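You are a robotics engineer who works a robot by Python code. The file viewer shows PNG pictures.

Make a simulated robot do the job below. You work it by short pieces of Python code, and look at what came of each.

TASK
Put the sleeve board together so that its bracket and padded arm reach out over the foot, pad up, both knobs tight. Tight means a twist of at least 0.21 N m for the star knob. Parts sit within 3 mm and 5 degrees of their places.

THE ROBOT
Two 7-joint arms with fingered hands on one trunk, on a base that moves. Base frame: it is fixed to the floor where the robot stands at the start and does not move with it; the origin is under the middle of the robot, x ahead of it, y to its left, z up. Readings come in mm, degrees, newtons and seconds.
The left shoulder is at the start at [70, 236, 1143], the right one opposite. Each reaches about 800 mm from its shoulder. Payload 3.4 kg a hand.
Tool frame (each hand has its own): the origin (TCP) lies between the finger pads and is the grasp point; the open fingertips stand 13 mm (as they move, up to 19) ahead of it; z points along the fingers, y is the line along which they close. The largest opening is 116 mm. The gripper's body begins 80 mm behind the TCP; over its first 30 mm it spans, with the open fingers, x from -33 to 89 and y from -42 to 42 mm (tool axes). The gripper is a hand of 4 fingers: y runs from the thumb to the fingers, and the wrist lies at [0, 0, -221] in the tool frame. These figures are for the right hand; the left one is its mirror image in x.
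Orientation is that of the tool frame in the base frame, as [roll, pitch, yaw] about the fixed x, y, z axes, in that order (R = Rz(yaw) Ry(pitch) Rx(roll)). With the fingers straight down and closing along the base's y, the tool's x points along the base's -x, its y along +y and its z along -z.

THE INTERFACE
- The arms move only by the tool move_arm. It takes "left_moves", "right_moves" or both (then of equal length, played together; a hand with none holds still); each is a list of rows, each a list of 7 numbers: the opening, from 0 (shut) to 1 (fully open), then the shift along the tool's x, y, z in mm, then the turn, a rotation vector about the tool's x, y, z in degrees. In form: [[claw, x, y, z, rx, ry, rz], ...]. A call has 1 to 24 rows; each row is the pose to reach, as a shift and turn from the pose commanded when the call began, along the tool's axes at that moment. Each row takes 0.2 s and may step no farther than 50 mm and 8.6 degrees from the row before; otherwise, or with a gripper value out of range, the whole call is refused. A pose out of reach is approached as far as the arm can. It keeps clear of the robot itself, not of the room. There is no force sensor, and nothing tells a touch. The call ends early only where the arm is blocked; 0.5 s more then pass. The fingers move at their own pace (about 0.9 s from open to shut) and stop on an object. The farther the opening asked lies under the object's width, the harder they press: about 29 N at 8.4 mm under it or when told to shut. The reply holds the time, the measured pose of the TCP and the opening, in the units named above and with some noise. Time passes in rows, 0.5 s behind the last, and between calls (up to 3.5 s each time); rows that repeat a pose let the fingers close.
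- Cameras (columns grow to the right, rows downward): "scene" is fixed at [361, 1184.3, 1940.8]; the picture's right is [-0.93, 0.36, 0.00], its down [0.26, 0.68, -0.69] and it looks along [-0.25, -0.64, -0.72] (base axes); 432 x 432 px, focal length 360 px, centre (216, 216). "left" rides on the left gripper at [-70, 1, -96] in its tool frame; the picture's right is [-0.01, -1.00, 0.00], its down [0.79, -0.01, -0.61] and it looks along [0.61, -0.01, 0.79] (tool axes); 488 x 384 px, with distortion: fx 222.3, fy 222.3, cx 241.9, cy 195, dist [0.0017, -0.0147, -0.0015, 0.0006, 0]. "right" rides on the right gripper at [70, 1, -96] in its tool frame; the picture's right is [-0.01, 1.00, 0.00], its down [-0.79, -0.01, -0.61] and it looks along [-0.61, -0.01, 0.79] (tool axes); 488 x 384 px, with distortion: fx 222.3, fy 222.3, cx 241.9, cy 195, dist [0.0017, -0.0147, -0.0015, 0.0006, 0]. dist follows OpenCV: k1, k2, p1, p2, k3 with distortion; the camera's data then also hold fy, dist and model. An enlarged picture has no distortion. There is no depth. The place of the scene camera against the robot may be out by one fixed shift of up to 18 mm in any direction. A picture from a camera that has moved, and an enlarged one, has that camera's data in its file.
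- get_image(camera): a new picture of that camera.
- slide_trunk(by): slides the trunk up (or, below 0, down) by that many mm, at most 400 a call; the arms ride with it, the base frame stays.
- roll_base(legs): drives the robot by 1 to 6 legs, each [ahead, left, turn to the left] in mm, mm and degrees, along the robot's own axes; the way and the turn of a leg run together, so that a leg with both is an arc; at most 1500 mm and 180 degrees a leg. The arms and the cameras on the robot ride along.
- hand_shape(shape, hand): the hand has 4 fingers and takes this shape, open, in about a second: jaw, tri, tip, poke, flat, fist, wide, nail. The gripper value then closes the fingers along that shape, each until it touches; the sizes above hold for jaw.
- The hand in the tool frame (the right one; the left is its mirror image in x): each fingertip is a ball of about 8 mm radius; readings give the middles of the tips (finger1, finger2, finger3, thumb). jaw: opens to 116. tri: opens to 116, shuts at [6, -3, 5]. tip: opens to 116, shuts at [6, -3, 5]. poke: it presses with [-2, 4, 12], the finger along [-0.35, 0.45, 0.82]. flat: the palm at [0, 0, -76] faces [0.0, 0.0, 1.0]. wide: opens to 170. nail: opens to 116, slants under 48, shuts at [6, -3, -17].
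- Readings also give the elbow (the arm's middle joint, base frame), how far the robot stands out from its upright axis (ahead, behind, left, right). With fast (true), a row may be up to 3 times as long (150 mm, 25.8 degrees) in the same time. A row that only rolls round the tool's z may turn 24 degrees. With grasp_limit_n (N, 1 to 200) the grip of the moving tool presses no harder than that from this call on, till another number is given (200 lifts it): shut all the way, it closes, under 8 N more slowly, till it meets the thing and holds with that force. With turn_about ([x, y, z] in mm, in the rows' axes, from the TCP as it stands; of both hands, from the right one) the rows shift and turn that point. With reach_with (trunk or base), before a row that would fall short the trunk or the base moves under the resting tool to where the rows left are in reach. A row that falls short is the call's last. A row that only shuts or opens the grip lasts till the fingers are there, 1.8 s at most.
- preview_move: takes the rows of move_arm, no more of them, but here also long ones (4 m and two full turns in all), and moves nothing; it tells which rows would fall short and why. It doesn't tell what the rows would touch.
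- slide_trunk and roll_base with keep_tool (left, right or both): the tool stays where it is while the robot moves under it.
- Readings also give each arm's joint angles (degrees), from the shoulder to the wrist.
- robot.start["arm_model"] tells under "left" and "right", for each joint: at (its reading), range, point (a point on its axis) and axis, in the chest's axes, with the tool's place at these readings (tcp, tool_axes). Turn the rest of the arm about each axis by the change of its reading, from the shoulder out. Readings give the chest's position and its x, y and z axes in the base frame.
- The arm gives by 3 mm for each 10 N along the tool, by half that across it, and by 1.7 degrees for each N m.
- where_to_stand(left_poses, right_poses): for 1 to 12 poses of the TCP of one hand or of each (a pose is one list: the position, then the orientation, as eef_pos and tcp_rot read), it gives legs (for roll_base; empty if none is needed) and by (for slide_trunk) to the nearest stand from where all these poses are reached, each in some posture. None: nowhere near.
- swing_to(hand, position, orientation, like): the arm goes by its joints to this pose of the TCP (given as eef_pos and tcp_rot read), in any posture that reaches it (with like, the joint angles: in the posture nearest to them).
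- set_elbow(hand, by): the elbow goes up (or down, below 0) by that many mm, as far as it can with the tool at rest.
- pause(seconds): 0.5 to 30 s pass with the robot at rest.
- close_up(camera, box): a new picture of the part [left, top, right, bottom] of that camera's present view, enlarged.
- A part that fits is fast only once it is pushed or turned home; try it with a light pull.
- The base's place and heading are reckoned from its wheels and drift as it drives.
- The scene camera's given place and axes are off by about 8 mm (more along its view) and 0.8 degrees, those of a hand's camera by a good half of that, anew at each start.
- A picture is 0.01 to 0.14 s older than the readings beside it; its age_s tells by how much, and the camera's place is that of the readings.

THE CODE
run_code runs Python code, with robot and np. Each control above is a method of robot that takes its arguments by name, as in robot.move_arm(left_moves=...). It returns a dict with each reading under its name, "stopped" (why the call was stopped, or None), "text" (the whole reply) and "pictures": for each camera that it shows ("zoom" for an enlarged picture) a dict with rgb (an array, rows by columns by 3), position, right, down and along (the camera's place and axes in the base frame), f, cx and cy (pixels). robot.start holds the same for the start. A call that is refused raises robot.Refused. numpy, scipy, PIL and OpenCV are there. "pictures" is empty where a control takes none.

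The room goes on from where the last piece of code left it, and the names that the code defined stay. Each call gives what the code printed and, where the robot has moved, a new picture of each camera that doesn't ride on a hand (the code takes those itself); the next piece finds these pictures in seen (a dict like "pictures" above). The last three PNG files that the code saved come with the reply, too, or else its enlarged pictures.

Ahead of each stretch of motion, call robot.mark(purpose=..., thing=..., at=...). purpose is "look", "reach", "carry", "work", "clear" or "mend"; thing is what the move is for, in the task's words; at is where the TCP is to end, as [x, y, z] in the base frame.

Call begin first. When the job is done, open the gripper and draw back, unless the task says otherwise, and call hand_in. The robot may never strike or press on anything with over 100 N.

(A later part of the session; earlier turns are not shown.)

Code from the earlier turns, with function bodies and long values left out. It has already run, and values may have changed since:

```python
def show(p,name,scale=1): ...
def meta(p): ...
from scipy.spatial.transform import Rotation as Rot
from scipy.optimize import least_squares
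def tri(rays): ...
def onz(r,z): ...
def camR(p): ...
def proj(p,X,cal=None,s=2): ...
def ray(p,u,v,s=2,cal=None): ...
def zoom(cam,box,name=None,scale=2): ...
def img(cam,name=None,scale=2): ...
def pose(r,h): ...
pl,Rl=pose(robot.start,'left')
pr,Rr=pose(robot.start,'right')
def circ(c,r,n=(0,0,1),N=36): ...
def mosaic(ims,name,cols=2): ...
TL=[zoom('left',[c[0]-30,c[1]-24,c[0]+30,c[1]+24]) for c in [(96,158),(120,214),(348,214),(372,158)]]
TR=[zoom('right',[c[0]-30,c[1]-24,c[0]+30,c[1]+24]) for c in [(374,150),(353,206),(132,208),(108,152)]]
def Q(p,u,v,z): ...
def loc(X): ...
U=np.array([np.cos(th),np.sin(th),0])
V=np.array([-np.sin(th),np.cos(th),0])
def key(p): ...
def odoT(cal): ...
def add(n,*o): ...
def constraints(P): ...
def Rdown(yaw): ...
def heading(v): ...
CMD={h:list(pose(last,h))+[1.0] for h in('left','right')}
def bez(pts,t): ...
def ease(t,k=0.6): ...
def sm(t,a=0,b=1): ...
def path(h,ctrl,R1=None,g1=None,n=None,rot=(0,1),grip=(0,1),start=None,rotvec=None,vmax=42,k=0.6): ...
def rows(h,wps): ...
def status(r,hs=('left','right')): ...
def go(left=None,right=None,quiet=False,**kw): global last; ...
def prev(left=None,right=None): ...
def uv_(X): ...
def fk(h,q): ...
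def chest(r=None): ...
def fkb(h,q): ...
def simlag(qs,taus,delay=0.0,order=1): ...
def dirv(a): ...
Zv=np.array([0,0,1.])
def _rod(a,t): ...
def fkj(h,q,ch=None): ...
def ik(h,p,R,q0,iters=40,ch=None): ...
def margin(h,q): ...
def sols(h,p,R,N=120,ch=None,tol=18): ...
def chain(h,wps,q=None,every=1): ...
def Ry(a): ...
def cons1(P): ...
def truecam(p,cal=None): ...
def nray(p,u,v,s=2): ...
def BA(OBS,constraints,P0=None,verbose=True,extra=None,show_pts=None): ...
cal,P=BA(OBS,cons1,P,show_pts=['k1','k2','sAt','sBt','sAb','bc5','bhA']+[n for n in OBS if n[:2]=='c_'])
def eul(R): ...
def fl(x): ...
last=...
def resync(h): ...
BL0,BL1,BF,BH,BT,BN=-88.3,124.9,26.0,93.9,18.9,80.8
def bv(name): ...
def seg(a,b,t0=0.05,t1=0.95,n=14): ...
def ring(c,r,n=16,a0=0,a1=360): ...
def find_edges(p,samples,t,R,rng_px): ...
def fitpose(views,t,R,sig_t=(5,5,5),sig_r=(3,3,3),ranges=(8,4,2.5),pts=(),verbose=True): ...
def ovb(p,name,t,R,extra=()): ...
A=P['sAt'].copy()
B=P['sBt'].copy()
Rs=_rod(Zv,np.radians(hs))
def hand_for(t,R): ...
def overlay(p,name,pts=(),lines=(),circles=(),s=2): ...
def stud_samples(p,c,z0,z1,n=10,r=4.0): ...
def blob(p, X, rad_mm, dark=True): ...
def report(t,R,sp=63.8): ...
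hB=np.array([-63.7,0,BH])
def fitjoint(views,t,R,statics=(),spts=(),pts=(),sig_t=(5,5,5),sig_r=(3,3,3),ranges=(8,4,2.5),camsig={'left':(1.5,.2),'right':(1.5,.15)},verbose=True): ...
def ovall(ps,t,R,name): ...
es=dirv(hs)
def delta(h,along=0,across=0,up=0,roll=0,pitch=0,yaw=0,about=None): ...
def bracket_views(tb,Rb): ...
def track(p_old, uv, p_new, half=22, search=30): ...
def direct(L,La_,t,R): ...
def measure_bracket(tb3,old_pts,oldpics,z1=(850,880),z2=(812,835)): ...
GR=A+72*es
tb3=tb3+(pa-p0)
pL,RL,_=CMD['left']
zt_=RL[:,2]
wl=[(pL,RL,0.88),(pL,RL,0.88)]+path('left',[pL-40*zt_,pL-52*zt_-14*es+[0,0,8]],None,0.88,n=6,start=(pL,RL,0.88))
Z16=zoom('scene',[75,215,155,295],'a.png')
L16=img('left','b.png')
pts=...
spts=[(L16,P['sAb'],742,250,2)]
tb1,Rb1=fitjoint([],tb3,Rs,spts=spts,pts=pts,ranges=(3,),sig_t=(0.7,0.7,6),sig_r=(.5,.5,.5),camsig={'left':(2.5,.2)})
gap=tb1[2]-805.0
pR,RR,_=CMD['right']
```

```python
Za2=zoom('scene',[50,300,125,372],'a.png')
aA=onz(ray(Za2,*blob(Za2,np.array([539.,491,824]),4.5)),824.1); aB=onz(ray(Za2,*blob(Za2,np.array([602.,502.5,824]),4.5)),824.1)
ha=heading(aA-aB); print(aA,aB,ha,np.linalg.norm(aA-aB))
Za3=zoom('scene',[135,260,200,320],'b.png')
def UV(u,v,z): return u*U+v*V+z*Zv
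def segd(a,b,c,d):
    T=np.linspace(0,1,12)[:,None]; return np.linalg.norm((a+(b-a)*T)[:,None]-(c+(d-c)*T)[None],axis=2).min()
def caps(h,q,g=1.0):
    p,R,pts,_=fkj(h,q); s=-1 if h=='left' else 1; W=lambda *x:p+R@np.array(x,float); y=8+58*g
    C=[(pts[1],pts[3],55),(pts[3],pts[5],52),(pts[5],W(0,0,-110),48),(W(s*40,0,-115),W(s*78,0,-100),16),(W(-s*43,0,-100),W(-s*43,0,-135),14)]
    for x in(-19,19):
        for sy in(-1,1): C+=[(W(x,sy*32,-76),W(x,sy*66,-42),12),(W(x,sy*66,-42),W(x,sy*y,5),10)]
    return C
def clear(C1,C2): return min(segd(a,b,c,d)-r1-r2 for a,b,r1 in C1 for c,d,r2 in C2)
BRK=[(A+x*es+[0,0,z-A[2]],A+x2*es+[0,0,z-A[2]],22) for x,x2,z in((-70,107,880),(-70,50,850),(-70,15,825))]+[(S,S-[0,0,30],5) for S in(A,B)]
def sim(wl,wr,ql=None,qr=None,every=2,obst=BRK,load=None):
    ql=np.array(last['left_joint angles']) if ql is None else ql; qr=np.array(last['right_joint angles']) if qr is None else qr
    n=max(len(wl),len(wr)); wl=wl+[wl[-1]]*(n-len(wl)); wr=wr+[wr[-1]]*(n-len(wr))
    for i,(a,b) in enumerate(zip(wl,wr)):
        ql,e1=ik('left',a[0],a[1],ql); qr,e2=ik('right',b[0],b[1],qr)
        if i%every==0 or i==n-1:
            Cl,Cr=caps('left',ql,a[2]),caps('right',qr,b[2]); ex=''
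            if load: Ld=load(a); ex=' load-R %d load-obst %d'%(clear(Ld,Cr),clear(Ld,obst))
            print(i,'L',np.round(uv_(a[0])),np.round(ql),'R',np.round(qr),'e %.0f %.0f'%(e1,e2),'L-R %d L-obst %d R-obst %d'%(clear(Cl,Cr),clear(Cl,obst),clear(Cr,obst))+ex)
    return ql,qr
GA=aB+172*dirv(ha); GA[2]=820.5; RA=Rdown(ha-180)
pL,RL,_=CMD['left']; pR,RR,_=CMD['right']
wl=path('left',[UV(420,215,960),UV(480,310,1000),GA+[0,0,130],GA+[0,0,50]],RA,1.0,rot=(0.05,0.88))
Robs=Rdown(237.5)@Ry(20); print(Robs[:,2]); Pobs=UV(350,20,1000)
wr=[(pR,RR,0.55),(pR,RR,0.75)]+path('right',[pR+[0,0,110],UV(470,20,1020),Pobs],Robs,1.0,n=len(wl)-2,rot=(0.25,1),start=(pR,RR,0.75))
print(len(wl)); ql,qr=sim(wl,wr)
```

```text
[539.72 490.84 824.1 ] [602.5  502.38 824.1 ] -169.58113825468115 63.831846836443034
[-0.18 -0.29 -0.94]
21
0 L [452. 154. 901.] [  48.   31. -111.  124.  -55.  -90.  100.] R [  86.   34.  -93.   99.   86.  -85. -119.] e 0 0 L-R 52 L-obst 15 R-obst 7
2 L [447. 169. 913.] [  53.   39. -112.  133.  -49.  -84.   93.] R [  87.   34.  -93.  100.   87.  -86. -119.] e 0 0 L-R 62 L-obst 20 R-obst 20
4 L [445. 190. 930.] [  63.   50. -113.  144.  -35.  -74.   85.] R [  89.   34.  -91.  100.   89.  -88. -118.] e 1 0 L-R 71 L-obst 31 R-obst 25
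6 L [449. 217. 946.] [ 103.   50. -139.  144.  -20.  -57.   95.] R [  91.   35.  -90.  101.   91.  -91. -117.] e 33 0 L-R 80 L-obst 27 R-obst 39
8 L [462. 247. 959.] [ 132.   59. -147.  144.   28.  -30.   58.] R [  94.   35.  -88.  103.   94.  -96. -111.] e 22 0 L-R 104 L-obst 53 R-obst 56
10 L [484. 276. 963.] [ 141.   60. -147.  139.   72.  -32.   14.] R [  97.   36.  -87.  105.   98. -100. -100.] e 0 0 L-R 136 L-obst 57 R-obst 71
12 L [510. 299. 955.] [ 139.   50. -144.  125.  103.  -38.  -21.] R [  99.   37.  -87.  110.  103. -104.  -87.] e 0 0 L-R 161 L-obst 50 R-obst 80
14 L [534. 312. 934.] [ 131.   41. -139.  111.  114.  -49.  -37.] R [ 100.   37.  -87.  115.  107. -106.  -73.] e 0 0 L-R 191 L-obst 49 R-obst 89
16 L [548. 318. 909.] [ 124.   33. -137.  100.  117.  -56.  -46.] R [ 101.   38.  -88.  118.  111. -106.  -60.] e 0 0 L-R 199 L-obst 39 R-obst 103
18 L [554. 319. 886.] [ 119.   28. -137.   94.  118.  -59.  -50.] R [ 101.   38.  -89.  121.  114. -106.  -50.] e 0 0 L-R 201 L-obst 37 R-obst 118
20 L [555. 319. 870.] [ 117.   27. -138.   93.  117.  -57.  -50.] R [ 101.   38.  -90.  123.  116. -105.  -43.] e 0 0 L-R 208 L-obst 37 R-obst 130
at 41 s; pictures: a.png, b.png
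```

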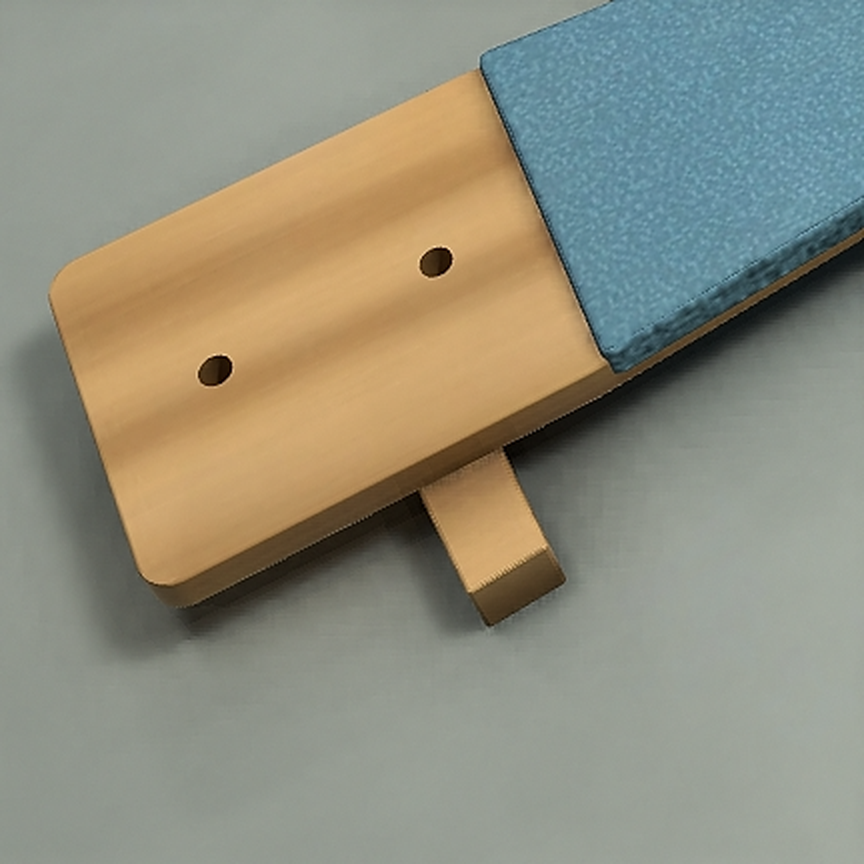

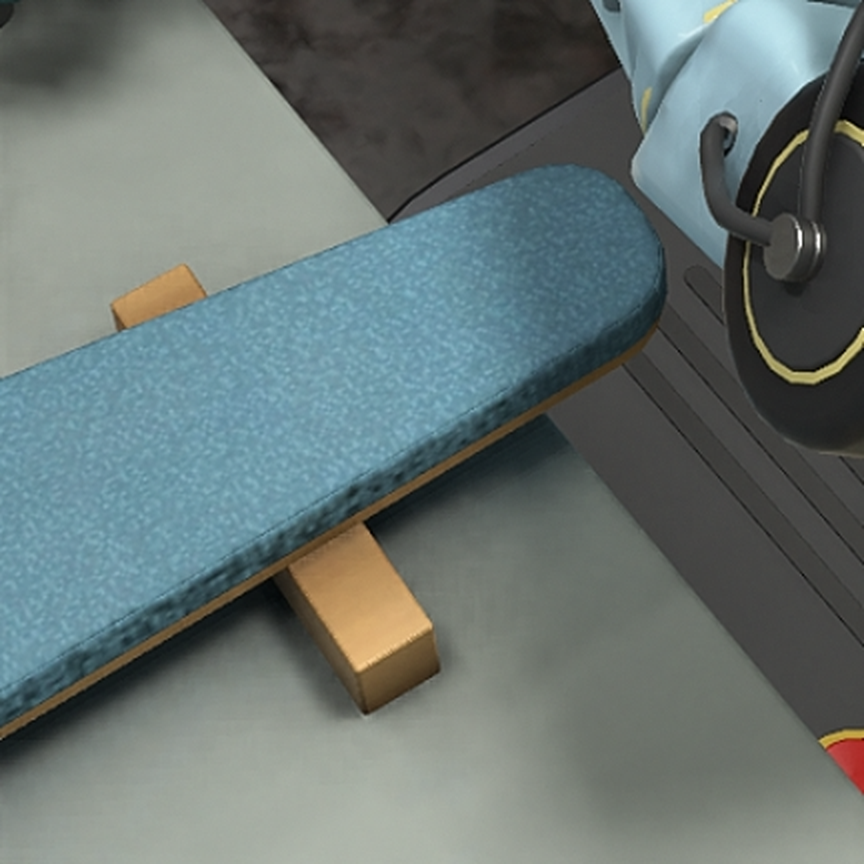

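```python
def twostage(h,ctrl,R1,yaw,g1,n,ta=(0,0.65),tb_=(0.3,0.95),k=0.6):
    p0,R0,g0=CMD[h]; Rmid=_rod(Zv,-np.radians(yaw))@R1; rv=Rot.from_matrix(Rmid@R0.T).as_rotvec()
    w=path(h,ctrl,None,g1,n=n,k=k)
    return [(p,_rod(Zv,np.radians(yaw)*sm((i+1)/n,*tb_))@Rot.from_rotvec(rv*sm((i+1)/n,*ta)).as_matrix()@R0,g) for i,(p,_,g) in enumerate(w)]
def steps(h,w):
    q=[CMD[h]]+list(w); return max(np.linalg.norm(a[0]-b[0]) for a,b in zip(q[:-1],q[1:])),max(np.degrees(Rot.from_matrix(a[1].T@b[1]).magnitude()) for a,b in zip(q[:-1],q[1:]))
yaw=(ha-180+360)-heading(RL[:,0]); print(yaw)
wl=twostage('left',[UV(425,150,1000),UV(520,260,1050),GA+[0,0,160],GA+[0,0,55]],RA,yaw,1.0,24,ta=(0,0.68),tb_=(0.4,0.98),k=0.4)
print(steps('left',wl))
wr=[(pR,RR,0.55),(pR,RR,0.75)]+path('right',[pR+[0,0,130],UV(480,-20,1030),Pobs],Robs,1.0,n=16,rot=(0.25,1),start=(pR,RR,0.75))
ql,qr=sim(wl,wr)
prev(left=wl,right=wr+[wr[-1]]*(24-len(wr)))
```

```text
-81.33632711063025
(np.float64(17.05961498045864), np.float64(8.230797934939902))
0 L [452. 150. 905.] [  48.   31. -110.  126.  -51.  -90.   97.] R [  86.   34.  -93.   99.   86.  -85. -119.] e 0 0 L-R 47 L-obst 18 R-obst 7
2 L [449. 154. 927.] [  50.   32. -104.  136.  -36.  -91.   89.] R [  87.   34.  -93.  100.   87.  -86. -119.] e 0 0 L-R 43 L-obst 30 R-obst 20
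4 L [451. 163. 951.] [ 54.  34. -92. 143. -13. -95.  81.] R [  90.   35.  -91.  101.   89.  -89. -118.] e 0 0 L-R 39 L-obst 39 R-obst 30
6 L [460. 180. 974.] [ 67.  35. -83. 144.  20. -97.  81.] R [  93.   35.  -89.  101.   93.  -94. -115.] e 2 0 L-R 50 L-obst 53 R-obst 52
8 L [474. 203. 992.] [ 71.  38. -70. 139.  46. -97.  73.] R [  97.   37.  -87.  103.   97. -100. -106.] e 0 0 L-R 76 L-obst 69 R-obst 76
10 L [ 493.  230. 1000.] [ 73.  41. -64. 128.  66. -96.  57.] R [ 100.   39.  -86.  109.  102. -105.  -92.] e 0 0 L-R 93 L-obst 79 R-obst 88
12 L [512. 257. 997.] [ 76.  41. -63. 114.  78. -99.  36.] R [ 101.   40.  -87.  115.  107. -107.  -75.] e 0 0 L-R 111 L-obst 79 R-obst 96
14 L [530. 282. 982.] [  78.   38.  -66.  102.   82. -104.   16.] R [ 101.   40.  -88.  120.  112. -107.  -59.] e 0 0 L-R 140 L-obst 69 R-obst 109
16 L [543. 300. 959.] [  78.   37.  -69.   96.   81. -105.   -3.] R [ 102.   38.  -89.  122.  115. -106.  -47.] e 0 0 L-R 166 L-obst 61 R-obst 124
18 L [550. 311. 933.] [  76.   39.  -71.   95.   80. -101.  -20.] R [ 102.   38.  -90.  123.  116. -105.  -43.] e 0 0 L-R 182 L-obst 51 R-obst 130
20 L [554. 317. 907.] [ 74.  39. -72.  94.  78. -98. -34.] R [ 102.   38.  -90.  123.  116. -105.  -43.] e 0 0 L-R 194 L-obst 39 R-obst 130
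22 L [555. 319. 885.] [ 72.  39. -74.  93.  77. -95. -44.] R [ 102.   38.  -90.  123.  116. -105.  -43.] e 0 0 L-R 203 L-obst 37 R-obst 130
23 L [555. 319. 876.] [ 71.  39. -75.  93.  76. -94. -46.] R [ 102.   38.  -90.  123.  116. -105.  -43.] e 0 0 L-R 206 L-obst 37 R-obst 130
left hand would fall short: row 6, 7 (row 6: joint 4 at its end (1 is at the shoulder); short by 9.0 mm and 3.0 degrees; another posture of the arm reaches the last pose; with reach_with the robot looks for a place from which the rows are in reach)
left fingertips at the last pose, as now bent (base frame): [[425.0, 411.0, 871.0], [462.0, 418.0, 871.0], [441.0, 534.0, 871.0], [403.0, 527.0, 871.0]]
right fingertips at the last pose, as now bent (base frame): [[296.0, 120.0, 1004.0], [315.0, 150.0, 991.0], [357.0, 124.0, 991.0], [337.0, 93.0, 1004.0]]
at 41 s; pictures: scene
```

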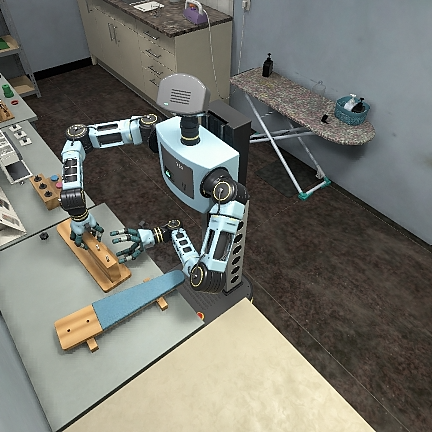

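```python
wl=twostage('left',[UV(448,120,1000),UV(550,190,1070),GA+[0,0,180],GA+[0,0,55]],RA,yaw,1.0,24,ta=(0.03,0.7),tb_=(0.4,0.98),k=0.4)
print(steps('left',wl))
wr=[(pR,RR,0.55),(pR,RR,0.75)]+path('right',[pR+[0,0,90],UV(500,-70,1010),Pobs],Robs,1.0,n=14,rot=(0.25,1),start=(pR,RR,0.75))
print(steps('right',wr))
wl2=[CMD['left']]*3+wl
ql,qr=sim(wl2,wr)
prev(left=wl,right=wr+[wr[-1]]*(24-len(wr)))
```

```text
(np.float64(18.408625596371046), np.float64(8.495516066843312))
(np.float64(24.813220229294814), np.float64(6.846396407379943))
0 L [454. 150. 896.] [  48.   30. -111.  122.  -55.  -89.  100.] R [  86.   34.  -93.   99.   86.  -85. -119.] e 0 0 L-R 46 L-obst 14 R-obst 7
2 L [454. 150. 896.] [  48.   30. -111.  122.  -55.  -89.  100.] R [  87.   34.  -92.  100.   87.  -87. -119.] e 0 0 L-R 46 L-obst 14 R-obst 20
4 L [454. 145. 917.] [  49.   30. -108.  128.  -47.  -90.   94.] R [  90.   36.  -90.  101.   90.  -90. -119.] e 0 0 L-R 47 L-obst 17 R-obst 33
6 L [459. 144. 943.] [ 52.  30. -99. 136. -30. -92.  85.] R [  94.   39.  -89.  104.   94.  -95. -114.] e 0 0 L-R 62 L-obst 22 R-obst 53
8 L [470. 149. 971.] [ 56.  30. -85. 140.  -4. -95.  77.] R [  97.   43.  -88.  110.   98. -101. -102.] e 0 0 L-R 63 L-obst 31 R-obst 70
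10 L [487. 165. 995.] [  60.   29.  -70.  137.   23. -100.   70.] R [ 100.   45.  -87.  117.  104. -105.  -82.] e 0 0 L-R 46 L-obst 36 R-obst 86
12 L [ 507.  190. 1010.] [  63.   29.  -58.  128.   46. -103.   60.] R [ 101.   42.  -88.  121.  110. -107.  -62.] e 0 0 L-R 47 L-obst 48 R-obst 104
14 L [ 526.  221. 1011.] [  66.   32.  -53.  117.   63. -104.   43.] R [ 101.   39.  -89.  122.  115. -106.  -47.] e 0 0 L-R 73 L-obst 64 R-obst 123
16 L [540. 253. 999.] [  69.   32.  -53.  104.   72. -108.   23.] R [ 101.   38.  -90.  123.  116. -105.  -43.] e 0 0 L-R 112 L-obst 89 R-obst 130
18 L [548. 280. 977.] [  71.   31.  -57.   95.   75. -111.    4.] R [ 101.   38.  -90.  123.  116. -105.  -43.] e 0 0 L-R 147 L-obst 70 R-obst 130
20 L [552. 300. 951.] [  70.   33.  -60.   94.   74. -109.  -14.] R [ 101.   38.  -90.  123.  116. -105.  -43.] e 0 0 L-R 170 L-obst 58 R-obst 130
22 L [554. 312. 923.] [  68.   36.  -62.   94.   73. -105.  -29.] R [ 101.   38.  -90.  123.  116. -105.  -43.] e 0 0 L-R 187 L-obst 45 R-obst 130
24 L [555. 318. 897.] [  66.   37.  -64.   94.   71. -102.  -41.] R [ 101.   38.  -90.  123.  116. -105.  -43.] e 0 0 L-R 198 L-obst 37 R-obst 130
26 L [555. 319. 876.] [ 65.  37. -65.  93.  70. -99. -47.] R [ 101.   38.  -90.  123.  116. -105.  -43.] e 0 0 L-R 206 L-obst 37 R-obst 130
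every row is in reach
left fingertips at the last pose, as now bent (base frame): [[425.0, 411.0, 871.0], [462.0, 418.0, 871.0], [441.0, 534.0, 871.0], [403.0, 527.0, 871.0]]
right fingertips at the last pose, as now bent (base frame): [[296.0, 120.0, 1004.0], [315.0, 150.0, 991.0], [357.0, 124.0, 991.0], [337.0, 93.0, 1004.0]]
at 41 s; pictures: scene
```

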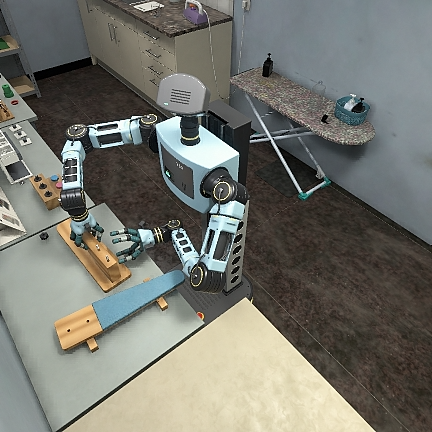

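```python
Pup=UV(515,10,975)
robot.mark(purpose='clear',thing='bracket',at=fl(Pup))
r=go(right=[(pR,RR,0.55),(pR,RR,0.7)]+path('right',[pR+[0,0,60],Pup],None,0.9,n=5,start=(pR,RR,0.7),k=0.5))
wl=twostage('left',[UV(440,125,1000),UV(545,190,1075),GA+[0,0,180],GA+[0,0,55]],RA,yaw,1.0,24,ta=(0.03,0.7),tb_=(0.4,0.98),k=0.4)
wr=path('right',[UV(490,-70,1020),UV(400,-50,1010),Pobs],Robs,1.0,n=22,rot=(0.1,1))
ql,qr=sim(wl,wr,every=3)
pv=prev(left=wl,right=wr+[wr[-1]]*(24-len(wr)))
if 'every row is in reach' in pv['text']:
    robot.mark(purpose='reach',thing='padded arm',at=fl(GA))
    r=go(left=wl,right=wr)
    L18=img('left','a.png'); R18=img('right','b.png')
```

```text
t 43.9 stopped None chest [9.2, 160.7, 1152.9]
right [487.1 160.6 974.8] [179.9, 0.1, -68.0] err [-1.06 -3.8  -0.2 ] [0.06 0.13 0.1 ] open 105.1 
   q [93.8, 42.3, -86.6, 104.5, 94.3, -95.1, -121.9] elbow [405.3, -129.6, 1170.0] 
   tips [[18.9, 59.5, 4.8], [-19.2, 60.8, 4.8], [-19.5, -61.4, 5.2], [19.7, -60.7, 4.3]]
0 L [453. 148. 906.] [  48.   30. -111.  124.  -54.  -90.   99.] R [  94.   42.  -87.  104.   94.  -95. -122.] e 0 0 L-R 87 L-obst 14 R-obst 74
3 L [456. 145. 943.] [  51.   31. -100.  136.  -31.  -92.   86.] R [  95.   45.  -86.  106.   95.  -97. -120.] e 0 0 L-R 99 L-obst 24 R-obst 79
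6 L [474. 158. 985.] [ 57.  30. -78. 141.   9. -98.  74.] R [  97.   48.  -86.  110.   98. -101. -112.] e 0 0 L-R 92 L-obst 40 R-obst 88
9 L [ 503.  192. 1012.] [  63.   30.  -58.  130.   46. -103.   61.] R [  99.   51.  -86.  116.  101. -105.  -98.] e 0 0 L-R 102 L-obst 53 R-obst 97
12 L [ 531.  239. 1008.] [  67.   32.  -52.  111.   69. -105.   34.] R [ 100.   50.  -87.  121.  105. -107.  -81.] e 0 0 L-R 135 L-obst 81 R-obst 105
15 L [547. 281. 978.] [  71.   31.  -57.   96.   74. -111.    4.] R [ 100.   46.  -88.  124.  110. -107.  -64.] e 0 0 L-R 173 L-obst 70 R-obst 114
18 L [553. 307. 937.] [  69.   35.  -61.   94.   73. -107.  -22.] R [ 101.   41.  -89.  124.  113. -106.  -51.] e 0 0 L-R 192 L-obst 52 R-obst 123
21 L [555. 318. 897.] [  66.   37.  -64.   94.   71. -101.  -41.] R [ 101.   38.  -90.  123.  116. -105.  -43.] e 0 0 L-R 198 L-obst 37 R-obst 130
23 L [555. 319. 876.] [ 64.  37. -66.  93.  70. -98. -47.] R [ 101.   38.  -90.  123.  116. -105.  -43.] e 0 0 L-R 206 L-obst 37 R-obst 130
every row is in reach
left fingertips at the last pose, as now bent (base frame): [[425.0, 411.0, 871.0], [462.0, 418.0, 871.0], [441.0, 534.0, 871.0], [403.0, 527.0, 871.0]]
right fingertips at the last pose, as now bent (base frame): [[266.0, 139.0, 1003.0], [284.0, 169.0, 990.0], [387.0, 104.0, 991.0], [368.0, 74.0, 1004.0]]
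t 50.0 stopped None chest [10.1, 161.8, 1152.8]
left [432.7 473.6 874.7] [179.9, 0.2, 10.7] err [-0.63  2.33 -0.8 ] [-0.13  0.18  0.28] open 115.5 
   q [72.1, 39.8, -76.0, 93.7, 76.6, -93.2, -45.1] elbow [162.8, 619.4, 1087.5] 
   tips [[-19.1, 64.8, 5.5], [19.0, 64.9, 4.4], [19.6, -65.6, 3.8], [-18.8, -66.2, 5.2]]
right [ 326.3  123.7 1002.1] [-180.0, -20.2, -122.5] err [-1.49 -0.62  2.1 ] [-0.17  0.11  0.  ] open 114.7 
   q [104.4, 38.6, -92.6, 123.9, 117.3, -103.2, -43.3] elbow [405.4, -117.7, 1208.1] 
   tips [[18.8, 65.4, 3.9], [-18.4, 65.5, 3.4], [-19.3, -66.5, 3.6], [19.2, -65.9, 4.1]]
at 50 s; pictures: scene, a.png, b.png
```

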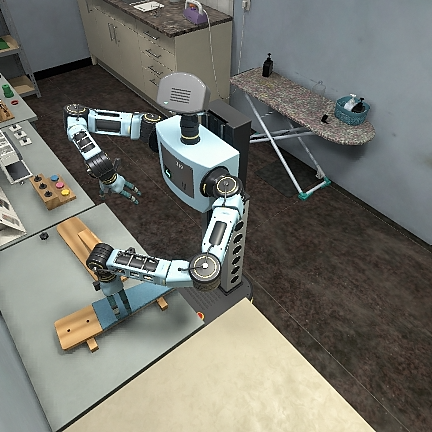

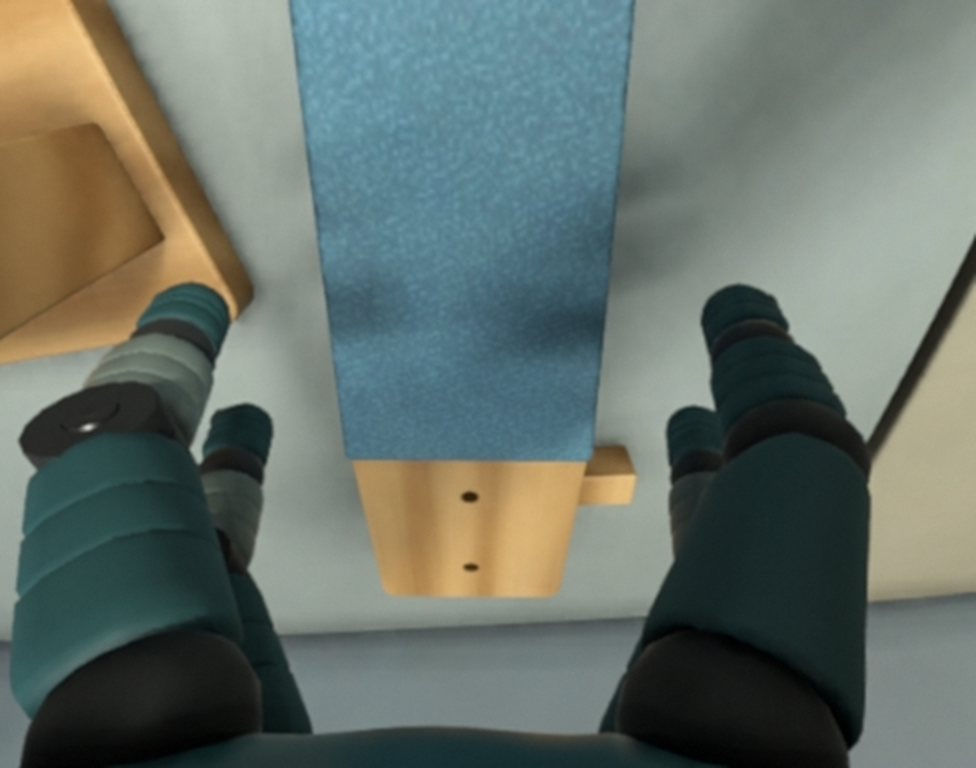

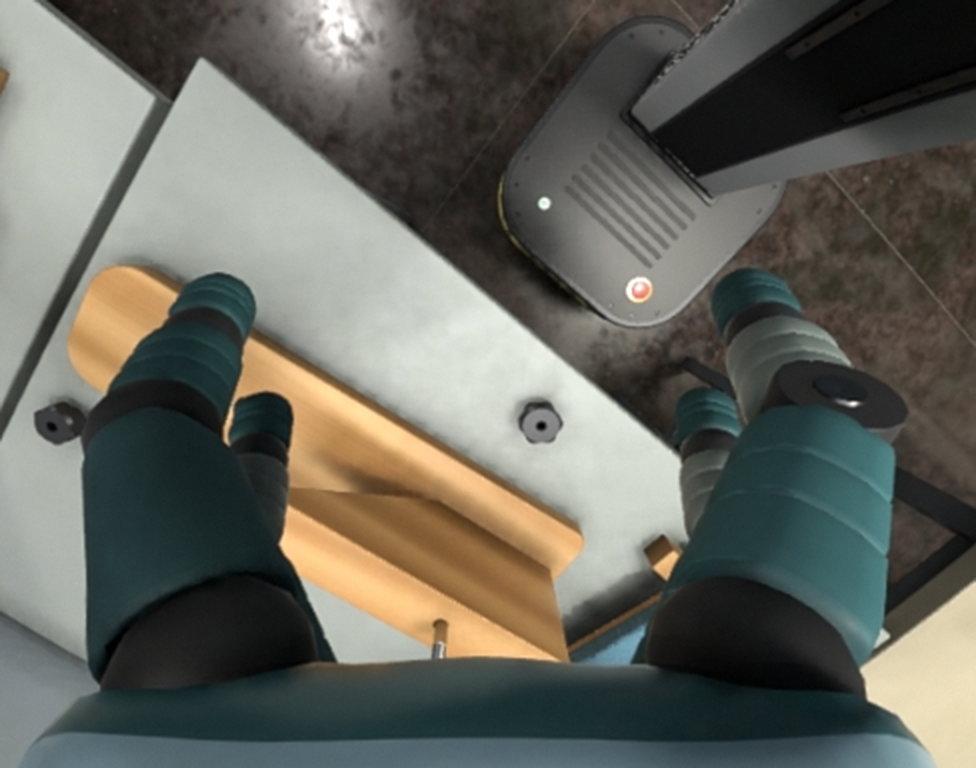

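```python
L18a=zoom('left',[165,215,305,310],'a.png')
hA_=onz(ray(L18a,*blob(L18a,Q(L18,470,496.5,824.1),4.5)),824.1); hB_=onz(ray(L18a,*blob(L18a,Q(L18,471,567,824.1),4.5)),824.1)
print(hA_,hB_,hA_-aA,hB_-aB,np.linalg.norm(hA_-hB_),heading(hA_-hB_))
ea=dirv(ha); na=np.cross(Zv,ea)
for z in (824,829):
  print(z,[np.round([(Q(L18,u,v,z)-hB_)@ea,(Q(L18,u,v,z)-hB_)@na],1) for u,v in[(289,0),(636,0),(316,230),(617,200),(333,360),(603,350),(344,458),(593,458)]])
```

```text
[539.41 492.38 824.1 ] [601.87 504.05 824.1 ] [-0.3   1.54 -0.  ] [-0.62  1.67 -0.  ] 63.53827186718532 -169.41801962426334
824 [array([251.7,  43.6]), array([252.4, -42.5]), array([195. ,  48.7]), array([205.2, -46.6]), array([145. ,  52.9]), array([150.7, -51.7]), array([90.5, 58.5]), array([ 91.9, -57.2])]
829 [array([251.4,  41.9]), array([252. , -41.3]), array([196.6,  46.9]), array([206.4, -45.2]), array([148.3,  51. ]), array([153.8, -50.1]), array([95.7, 56.3]), array([ 97. , -55.4])]
at 50 s; pictures: a.png
```

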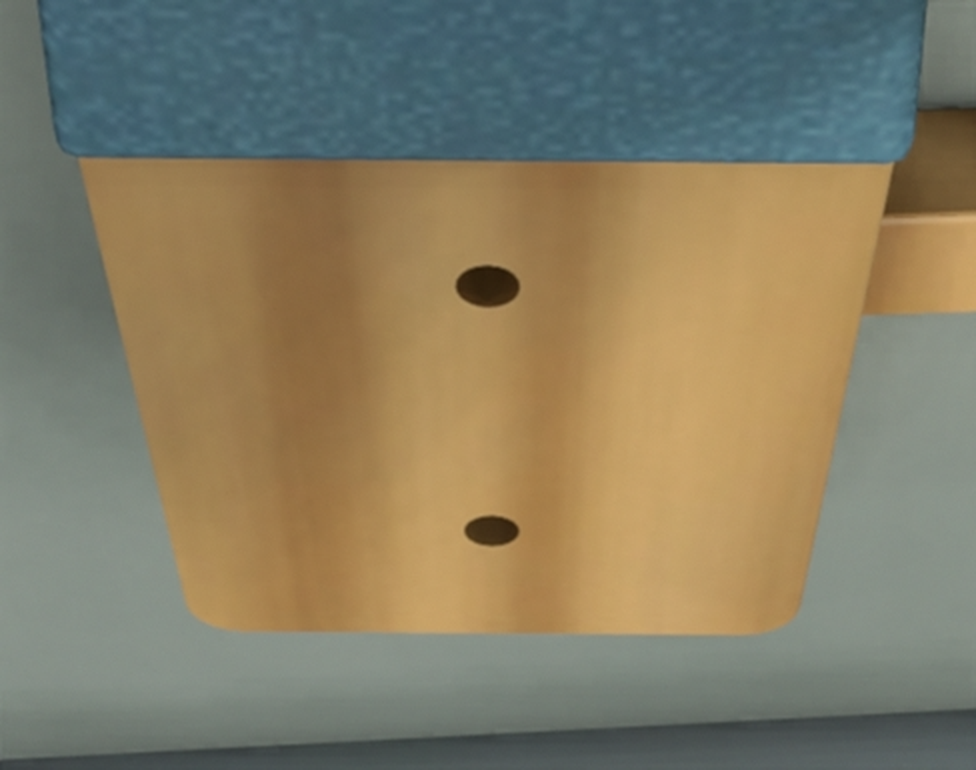

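```python
MOUNT={}
for h,p_,pp,RR_ in(('left',TL[0],pl,Rl),('right',TR[0],pr,Rr)):
    o,Rc=truecam(p_); MOUNT[h]=(RR_.T@(o-pp),RR_.T@Rc); print(h,MOUNT[h][0])
def tool_from(p):
    o,Rc=truecam(p); t,Rm=MOUNT[p['cam']]; R=Rc@Rm.T; return o-R@t,R
pt,Rt=tool_from(L18a); print(pt,heading(Rt[:,0]))
tgt=hB_+171*dirv(heading(hA_-hB_)); d=tgt-pt; d[2]=820.5-pt[2]; print(d)
Pg=CMD['left'][0]+d
Robs=Rdown(237.5)@Ry(-18); print(Robs[:,2]); Pobs=UV(355,25,990)
wl=path('left',[Pg],_rod(Zv,np.radians(-0.1))@CMD['left'][1],1.0,n=8,k=0.8)
wr=path('right',[Pobs],Robs,1.0,n=8)
sim(wl,wr,every=4); prev(left=wl,right=wr)
robot.mark(purpose='reach',thing='padded arm',at=fl(Pg))
r=go(left=wl,right=wr)
L19=img('left','a.png'); R19=img('right','b.png')
```

```text
left [-70.34  -3.45 -92.33]
right [ 70.17   0.53 -98.81]
[433.18 474.5  876.8 ] 10.483597142677667
[  0.6   -1.86 -56.3 ]
[ 0.17  0.26 -0.95]
0 L [555. 319. 872.] [ 72.  40. -76.  93.  76. -92. -46.] R [ 104.   40.  -92.  126.  115. -101.  -43.] e 0 0 L-R 219 L-obst 37 R-obst 129
4 L [555. 318. 838.] [ 69.  39. -78.  91.  74. -89. -46.] R [105.  54. -89. 143. 102. -88. -41.] e 0 0 L-R 260 L-obst 33 R-obst 126
7 L [555. 317. 819.] [ 67.  38. -79.  90.  72. -86. -47.] R [  52.   42.  -40.  144.   81. -115.  -45.] e 0 27 L-R 248 L-obst 34 R-obst 113
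right hand would fall short: row 6, 7, 8 (row 6: joint 4 at its end (1 is at the shoulder); short by 1.0 mm and 4.0 degrees; the last pose is in reach with the trunk moved by -100.0 mm; with reach_with the robot looks for a place from which the rows are in reach)
left fingertips at the last pose, as now bent (base frame): [[427.0, 402.0, 815.0], [464.0, 409.0, 816.0], [440.0, 539.0, 816.0], [403.0, 532.0, 815.0]]
right fingertips at the last pose, as now bent (base frame): [[265.0, 151.0, 982.0], [285.0, 181.0, 994.0], [396.0, 110.0, 994.0], [377.0, 80.0, 981.0]]
t 51.7 stopped None chest [9.0, 161.4, 1155.7]
left [433.5 471.5 829.1] [-180.0, 0.2, 10.7] err [-0.44  2.08  9.9 ] [-0.04  0.2   0.38] open 115.5 
   q [67.7, 38.3, -78.2, 90.4, 72.8, -87.8, -46.3] elbow [161.3, 612.0, 1072.5] 
   tips [[-19.1, 64.8, 5.5], [19.0, 64.9, 4.4], [19.6, -65.6, 3.8], [-18.8, -66.2, 5.2]]
right [329.9 127.7 995.8] [-179.8, 6.4, -122.5] err [-1.15 -2.89  5.8 ] [-9.89  6.07 -0.04] open 114.7 
   q [104.9, 56.2, -88.7, 144.3, 100.9, -87.0, -41.3] elbow [373.9, -190.6, 1200.7] 
   tips [[18.8, 65.4, 3.9], [-18.4, 65.5, 3.4], [-19.3, -66.5, 3.6], [19.2, -65.9, 4.1]]
at 52 s; pictures: scene, a.png, b.png
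```

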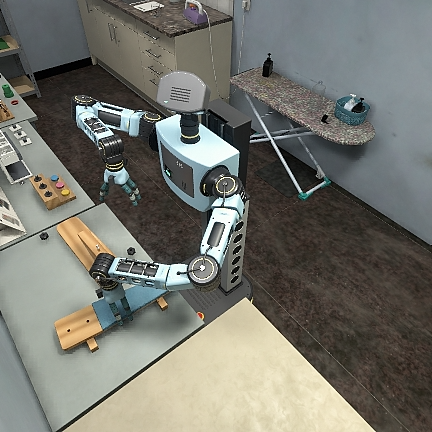

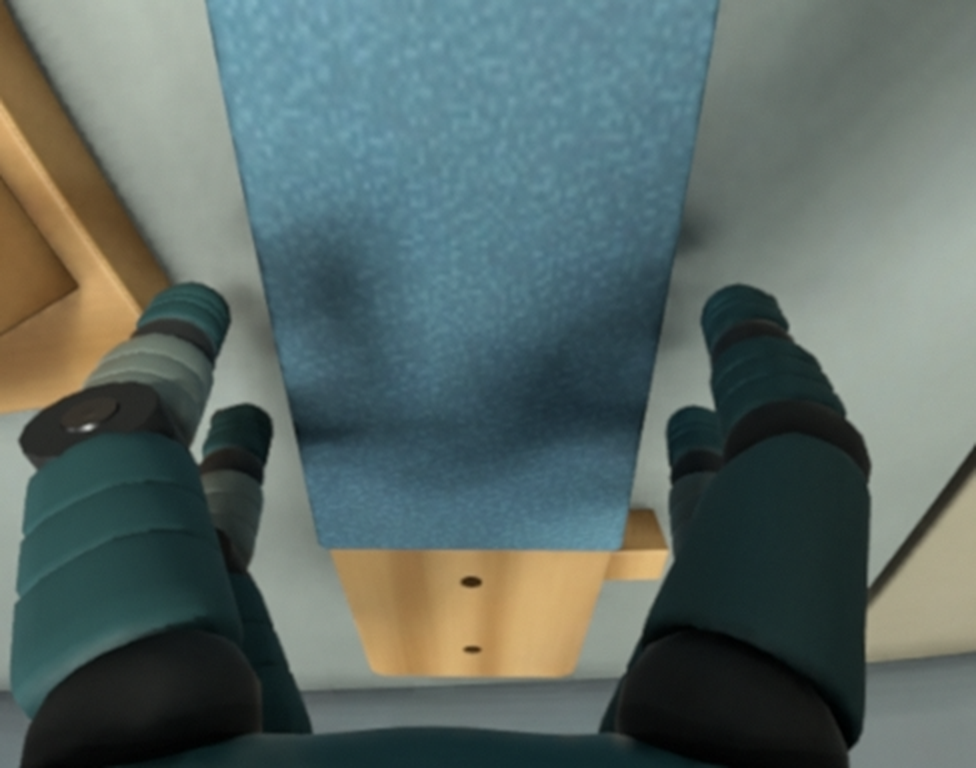

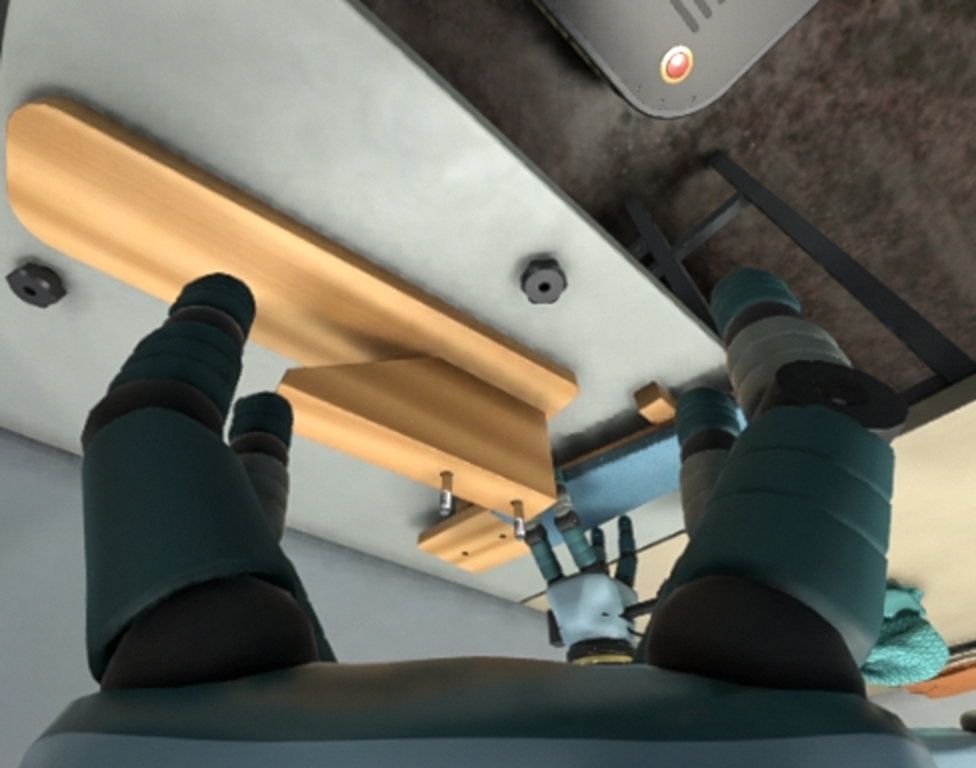

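```python
print(r['text'][:400])
CMD['left']=list(wl[5]); resync('right')
_go=go
def go(left=None,right=None,quiet=False,check=True,**kw):
    W={h:w for h,w in(('left',left),('right',right)) if w}; n=max(len(w) for w in W.values()); W={h:list(w)+[w[-1]]*(n-len(w)) for h,w in W.items()}
    if check:
        t=robot.preview_move(**{h+'_moves':rows(h,w) for h,w in W.items()})['text']
        if 'every row is in reach' not in t: raise RuntimeError(t)
    return _go(left=W.get('left'),right=W.get('right'),quiet=quiet,**kw)
L19a=zoom('left',[165,250,305,350])
hA_=onz(ray(L19a,*blob(L19a,Q(L19,471,581.5,824.1),4.5)),824.1); hB_=onz(ray(L19a,*blob(L19a,Q(L19,472,649.5,824.1),4.5)),824.1)
pt,Rt=tool_from(L19a); print(pt,hA_,hB_,np.linalg.norm(hA_-hB_),Rt.T@(hA_-pt),Rt.T@(hB_-pt))
for u,v in[(252,230),(680,230),(295,430),(642,430)]: print(Rt.T@(Q(L19,u,v,826)-pt))
```

```text
time: 51.7
left_eef_pos: [433.5, 471.5, 829.1]
left_tcp_rot: [-180.0, 0.2, 10.7]
left_opening: 115.5
left_shape: jaw
left_fingertips: [[-19.1, 64.8, 5.5], [19.0, 64.9, 4.4], [19.6, -65.6, 3.8], [-18.8, -66.2, 5.2]]
left_joint angles: [67.7, 38.3, -78.2, 90.4, 72.8, -87.8, -46.3]
left_elbow: [161.3, 612.0, 1072.5]
right_eef_pos: [329.9, 127.7, 995.8]
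right_tcp_rot: [-179.8, 6.4, -122.5]
right_openi
[435.15 474.44 830.94] [539.9  493.84 824.1 ] [603.03 505.56 824.1 ] 64.20519077898909 [106.57  -0.08   6.31] [170.77  -0.15   5.99]
[-38.83  46.33   5.3 ]
[-39.67 -46.37   4.98]
[19.6  51.44  5.02]
[ 18.51 -51.23   4.67]
at 52 s; pictures: 158_zoom.png
```

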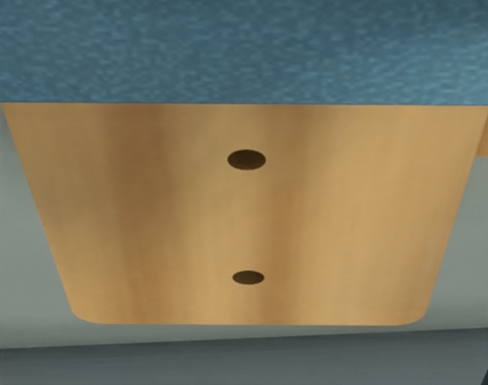

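```python
pL,RL,_=CMD['left']; Pg=pL-[0,0,8.5]
r=go(left=[(pL-[0,0,5.5],RL,1.0),(Pg,RL,1.0),(Pg,RL,0.93),(Pg,RL,0.0),(Pg,RL,0.0)])
L20=img('left'); L20a=zoom('left',[165,260,305,360])
robot.mark(purpose='carry',thing='padded arm',at=fl(B+172*es+[0,0,30]))
r=go(left=path('left',[Pg+[0,0,45]],n=5,k=0.9))
L21=img('left','a.png'); L21a=zoom('left',[165,260,305,360]); mosaic([L20a['rgb'],L21a['rgb']],'b.png')
Z21=zoom('scene',[45,255,205,375],'c.png')
```

```text
t 53.7 stopped None chest [8.5, 161.3, 1155.7]
left [432.6 471.5 822.1] [-180.0, 0.1, 10.7] err [-1.23  1.76  1.55] [-0.02  0.1   0.36] open 109.9 
   q [66.9, 38.3, -78.6, 90.3, 72.0, -87.0, -46.2] elbow [161.9, 613.6, 1066.2] 
   tips [[-19.5, 53.0, 8.3], [18.9, 56.4, 7.2], [19.0, -57.7, 7.0], [-19.5, -52.8, 8.2]]
t 55.2 stopped None chest [9.4, 161.6, 1155.7]
left [433.7 471.2 865. ] [179.9, 0.1, 10.7] err [-0.13  1.46 -0.55] [-0.12  0.08  0.36] open 109.9 
   q [70.4, 38.9, -75.8, 92.5, 75.0, -92.2, -45.5] elbow [166.4, 618.0, 1085.8] 
   tips [[-19.1, 52.8, 8.6], [18.9, 56.4, 7.2], [19.0, -57.7, 7.0], [-19.5, -52.8, 8.2]]
at 55 s; pictures: scene, a.png, b.png, c.png
```

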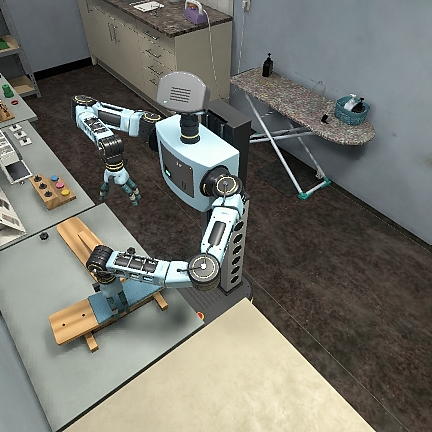

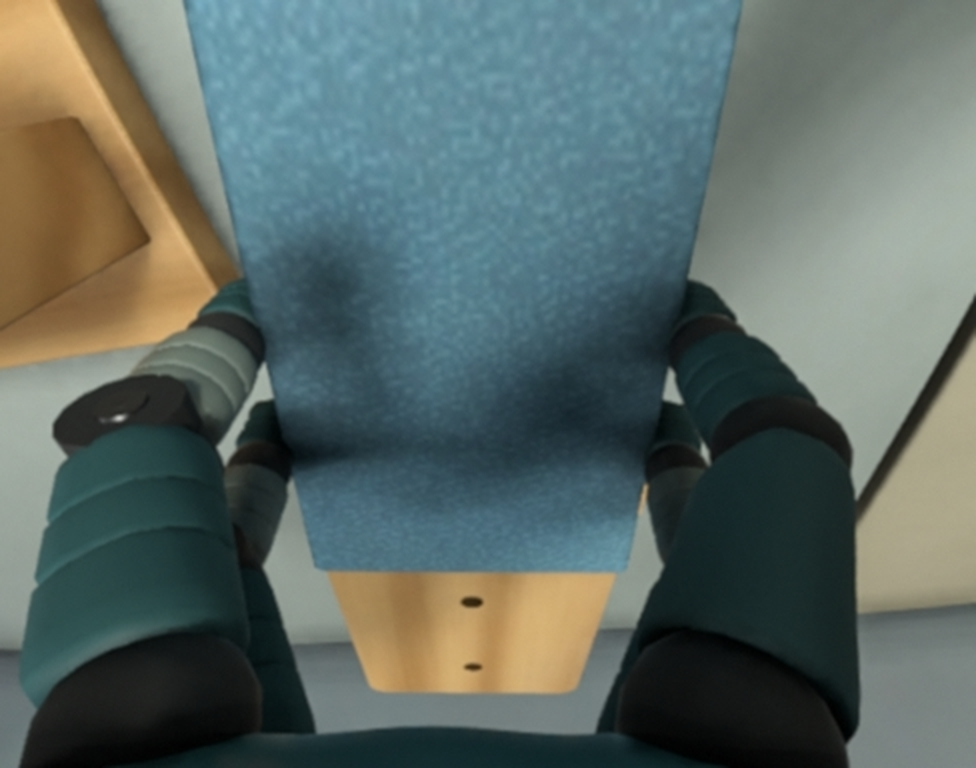

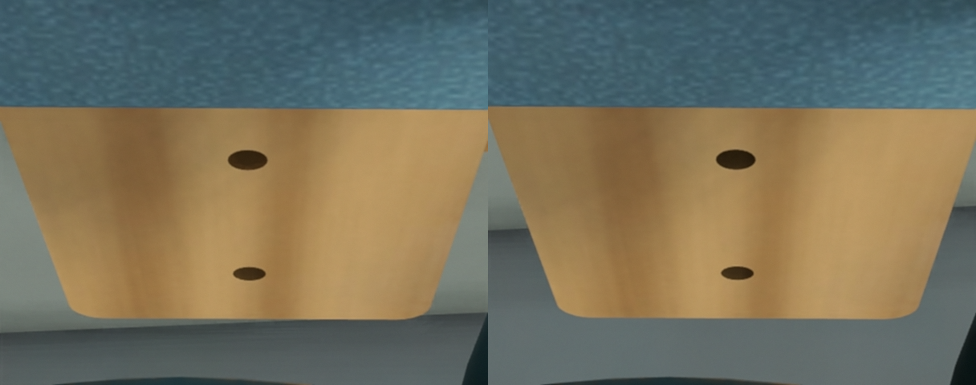

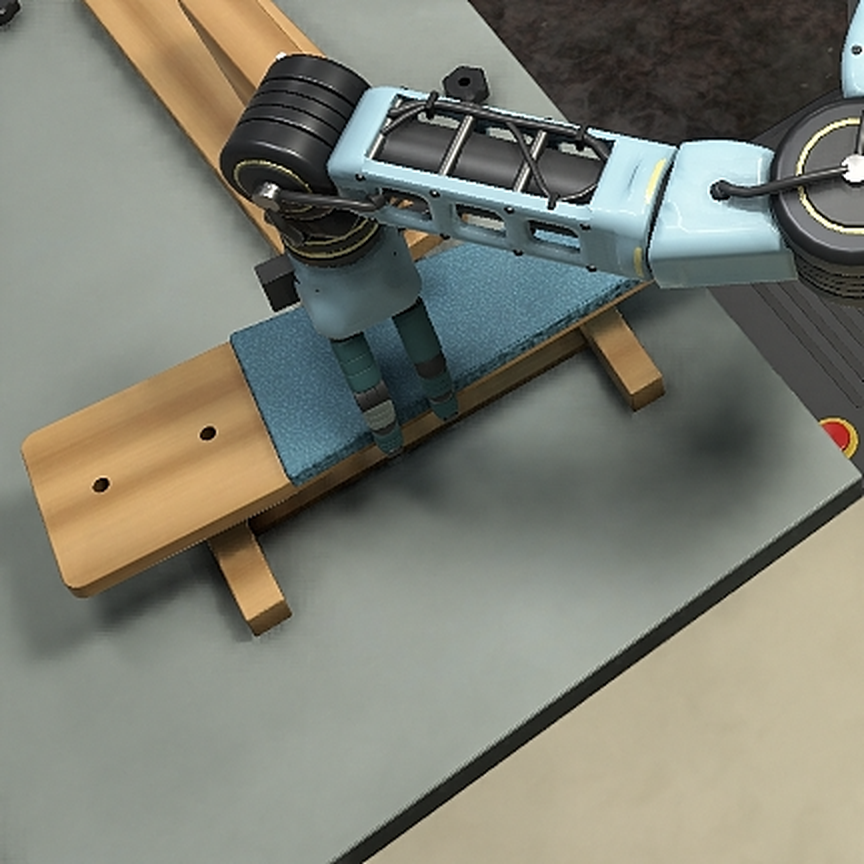

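```python
pt,Rt=tool_from(L21a)
def holes_in_tool(p,guess):
    pt,Rt=tool_from(p); out=[]
    rs=[ray(p,*blob(p,pt+Rt@g,4.5)) for g in guess]
    rs=[(Rt.T@(o-pt),Rt.T@d) for o,d in rs]
    f=lambda z:np.linalg.norm(onz(rs[0],z)-onz(rs[1],z))-63.8
    z=least_squares(lambda z:[f(z[0])],[0.]).x[0]
    return onz(rs[0],z),onz(rs[1],z)
a_,b_=holes_in_tool(L21a,[np.array([106.5,0,-2.5]),np.array([170.5,0,-2.5])]); print(a_,b_)
print(holes_in_tool(L20a,[a_,b_]))
AT=17.6
xh=(a_-b_)/np.linalg.norm(a_-b_); zh=np.array([0,0,-1.]); RH2=np.c_[xh,np.cross(zh,xh),zh]; tH2=a_+[0,0,AT]
def hand_for2(t,R): Rt=R@RH2.T; return t-Rt@tH2,Rt
Pa,Ra_=hand_for2(A+[0,0,22],Rs); print(Pa,uv_(Pa),eul(Ra_))
def armload(a):
    p,R,_=a; t=p+R@tH2; Rr_=R@RH2; W=lambda x,y:t+Rr_@np.array([x,y,11])
    return [(W(-88,s*43),W(30,s*43),13) for s in(-1,1)]+[(W(30,s*43),W(345,s*17),13) for s in(-1,1)]+[(W(-88,0),W(350,0),13),(W(-88,-43),W(-88,43),13)]
wl=path('left',[CMD['left'][0]+[10,0,150],UV(640,290,1000),UV(590,60,990),Pa+[0,0,25],Pa],Ra_,rot=(0.12,0.9),n=22)
print(steps('left',wl))
ql,qr=sim(wl,[tuple(CMD['right'])],load=armload)
prev(left=wl)
```

```text
[105.94  -0.54  -2.57] [169.74  -0.59  -2.57]
(array([105.58,  -0.5 ,  -2.87]), array([169.38,  -0.6 ,  -2.87]))
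[492.59 170.61 966.55] [521.1   14.59 966.55] [180.0, 0.0, 111.85028213662875]
(np.float64(24.576189626260064), np.float64(7.384709900842089))
0 L [556. 317. 875.] [ 71.  39. -75.  93.  75. -93. -46.] R [105.  56. -89. 144. 101. -87. -41.] e 0 0 L-R 252 L-obst 42 R-obst 128 load-R 244 load-obst 64
2 L [559. 316. 901.] [ 73.  38. -74.  92.  77. -96. -45.] R [105.  56. -89. 144. 101. -87. -41.] e 0 0 L-R 248 L-obst 57 R-obst 128 load-R 229 load-obst 63
4 L [567. 310. 934.] [  77.   36.  -72.   90.   79. -100.  -36.] R [105.  56. -89. 144. 101. -87. -41.] e 0 0 L-R 252 L-obst 70 R-obst 128 load-R 184 load-obst 65
6 L [581. 289. 968.] [  81.   30.  -71.   84.   80. -103.  -25.] R [105.  56. -89. 144. 101. -87. -41.] e 0 0 L-R 232 L-obst 92 R-obst 128 load-R 112 load-obst 47
8 L [591. 248. 986.] [  83.   22.  -70.   77.   80. -105.  -10.] R [105.  56. -89. 144. 101. -87. -41.] e 0 0 L-R 192 L-obst 84 R-obst 128 load-R 47 load-obst 35
10 L [591. 200. 992.] [  85.   13.  -70.   70.   79. -105.    6.] R [105.  56. -89. 144. 101. -87. -41.] e 0 0 L-R 157 L-obst 71 R-obst 128 load-R 22 load-obst 41
12 L [584. 151. 993.] [  85.    5.  -71.   65.   77. -105.   24.] R [105.  56. -89. 144. 101. -87. -41.] e 0 0 L-R 139 L-obst 66 R-obst 128 load-R 13 load-obst 42
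14 L [572. 106. 991.] [  86.   -3.  -71.   59.   76. -104.   40.] R [105.  56. -89. 144. 101. -87. -41.] e 0 0 L-R 129 L-obst 62 R-obst 128 load-R 65 load-obst 44
16 L [556.  67. 988.] [  86.   -9.  -71.   55.   75. -103.   54.] R [105.  56. -89. 144. 101. -87. -41.] e 0 0 L-R 88 L-obst 58 R-obst 128 load-R 82 load-obst 36
18 L [539.  37. 983.] [  86.  -15.  -71.   52.   74. -103.   65.] R [105.  56. -89. 144. 101. -87. -41.] e 0 0 L-R 52 L-obst 66 R-obst 128 load-R 75 load-obst 33
20 L [524.  17. 974.] [  85.  -17.  -72.   51.   73. -102.   70.] R [105.  56. -89. 144. 101. -87. -41.] e 0 0 L-R 30 L-obst 57 R-obst 128 load-R 61 load-obst 24
21 L [521.  15. 967.] [  84.  -17.  -72.   52.   73. -101.   71.] R [105.  56. -89. 144. 101. -87. -41.] e 0 0 L-R 26 L-obst 49 R-obst 128 load-R 60 load-obst 16
every row is in reach
left fingertips at the last pose, as now bent (base frame): [[548.0, 174.0, 958.0], [537.0, 210.0, 960.0], [431.0, 167.0, 960.0], [450.0, 134.0, 959.0]]
at 55 s; pictures: scene
```

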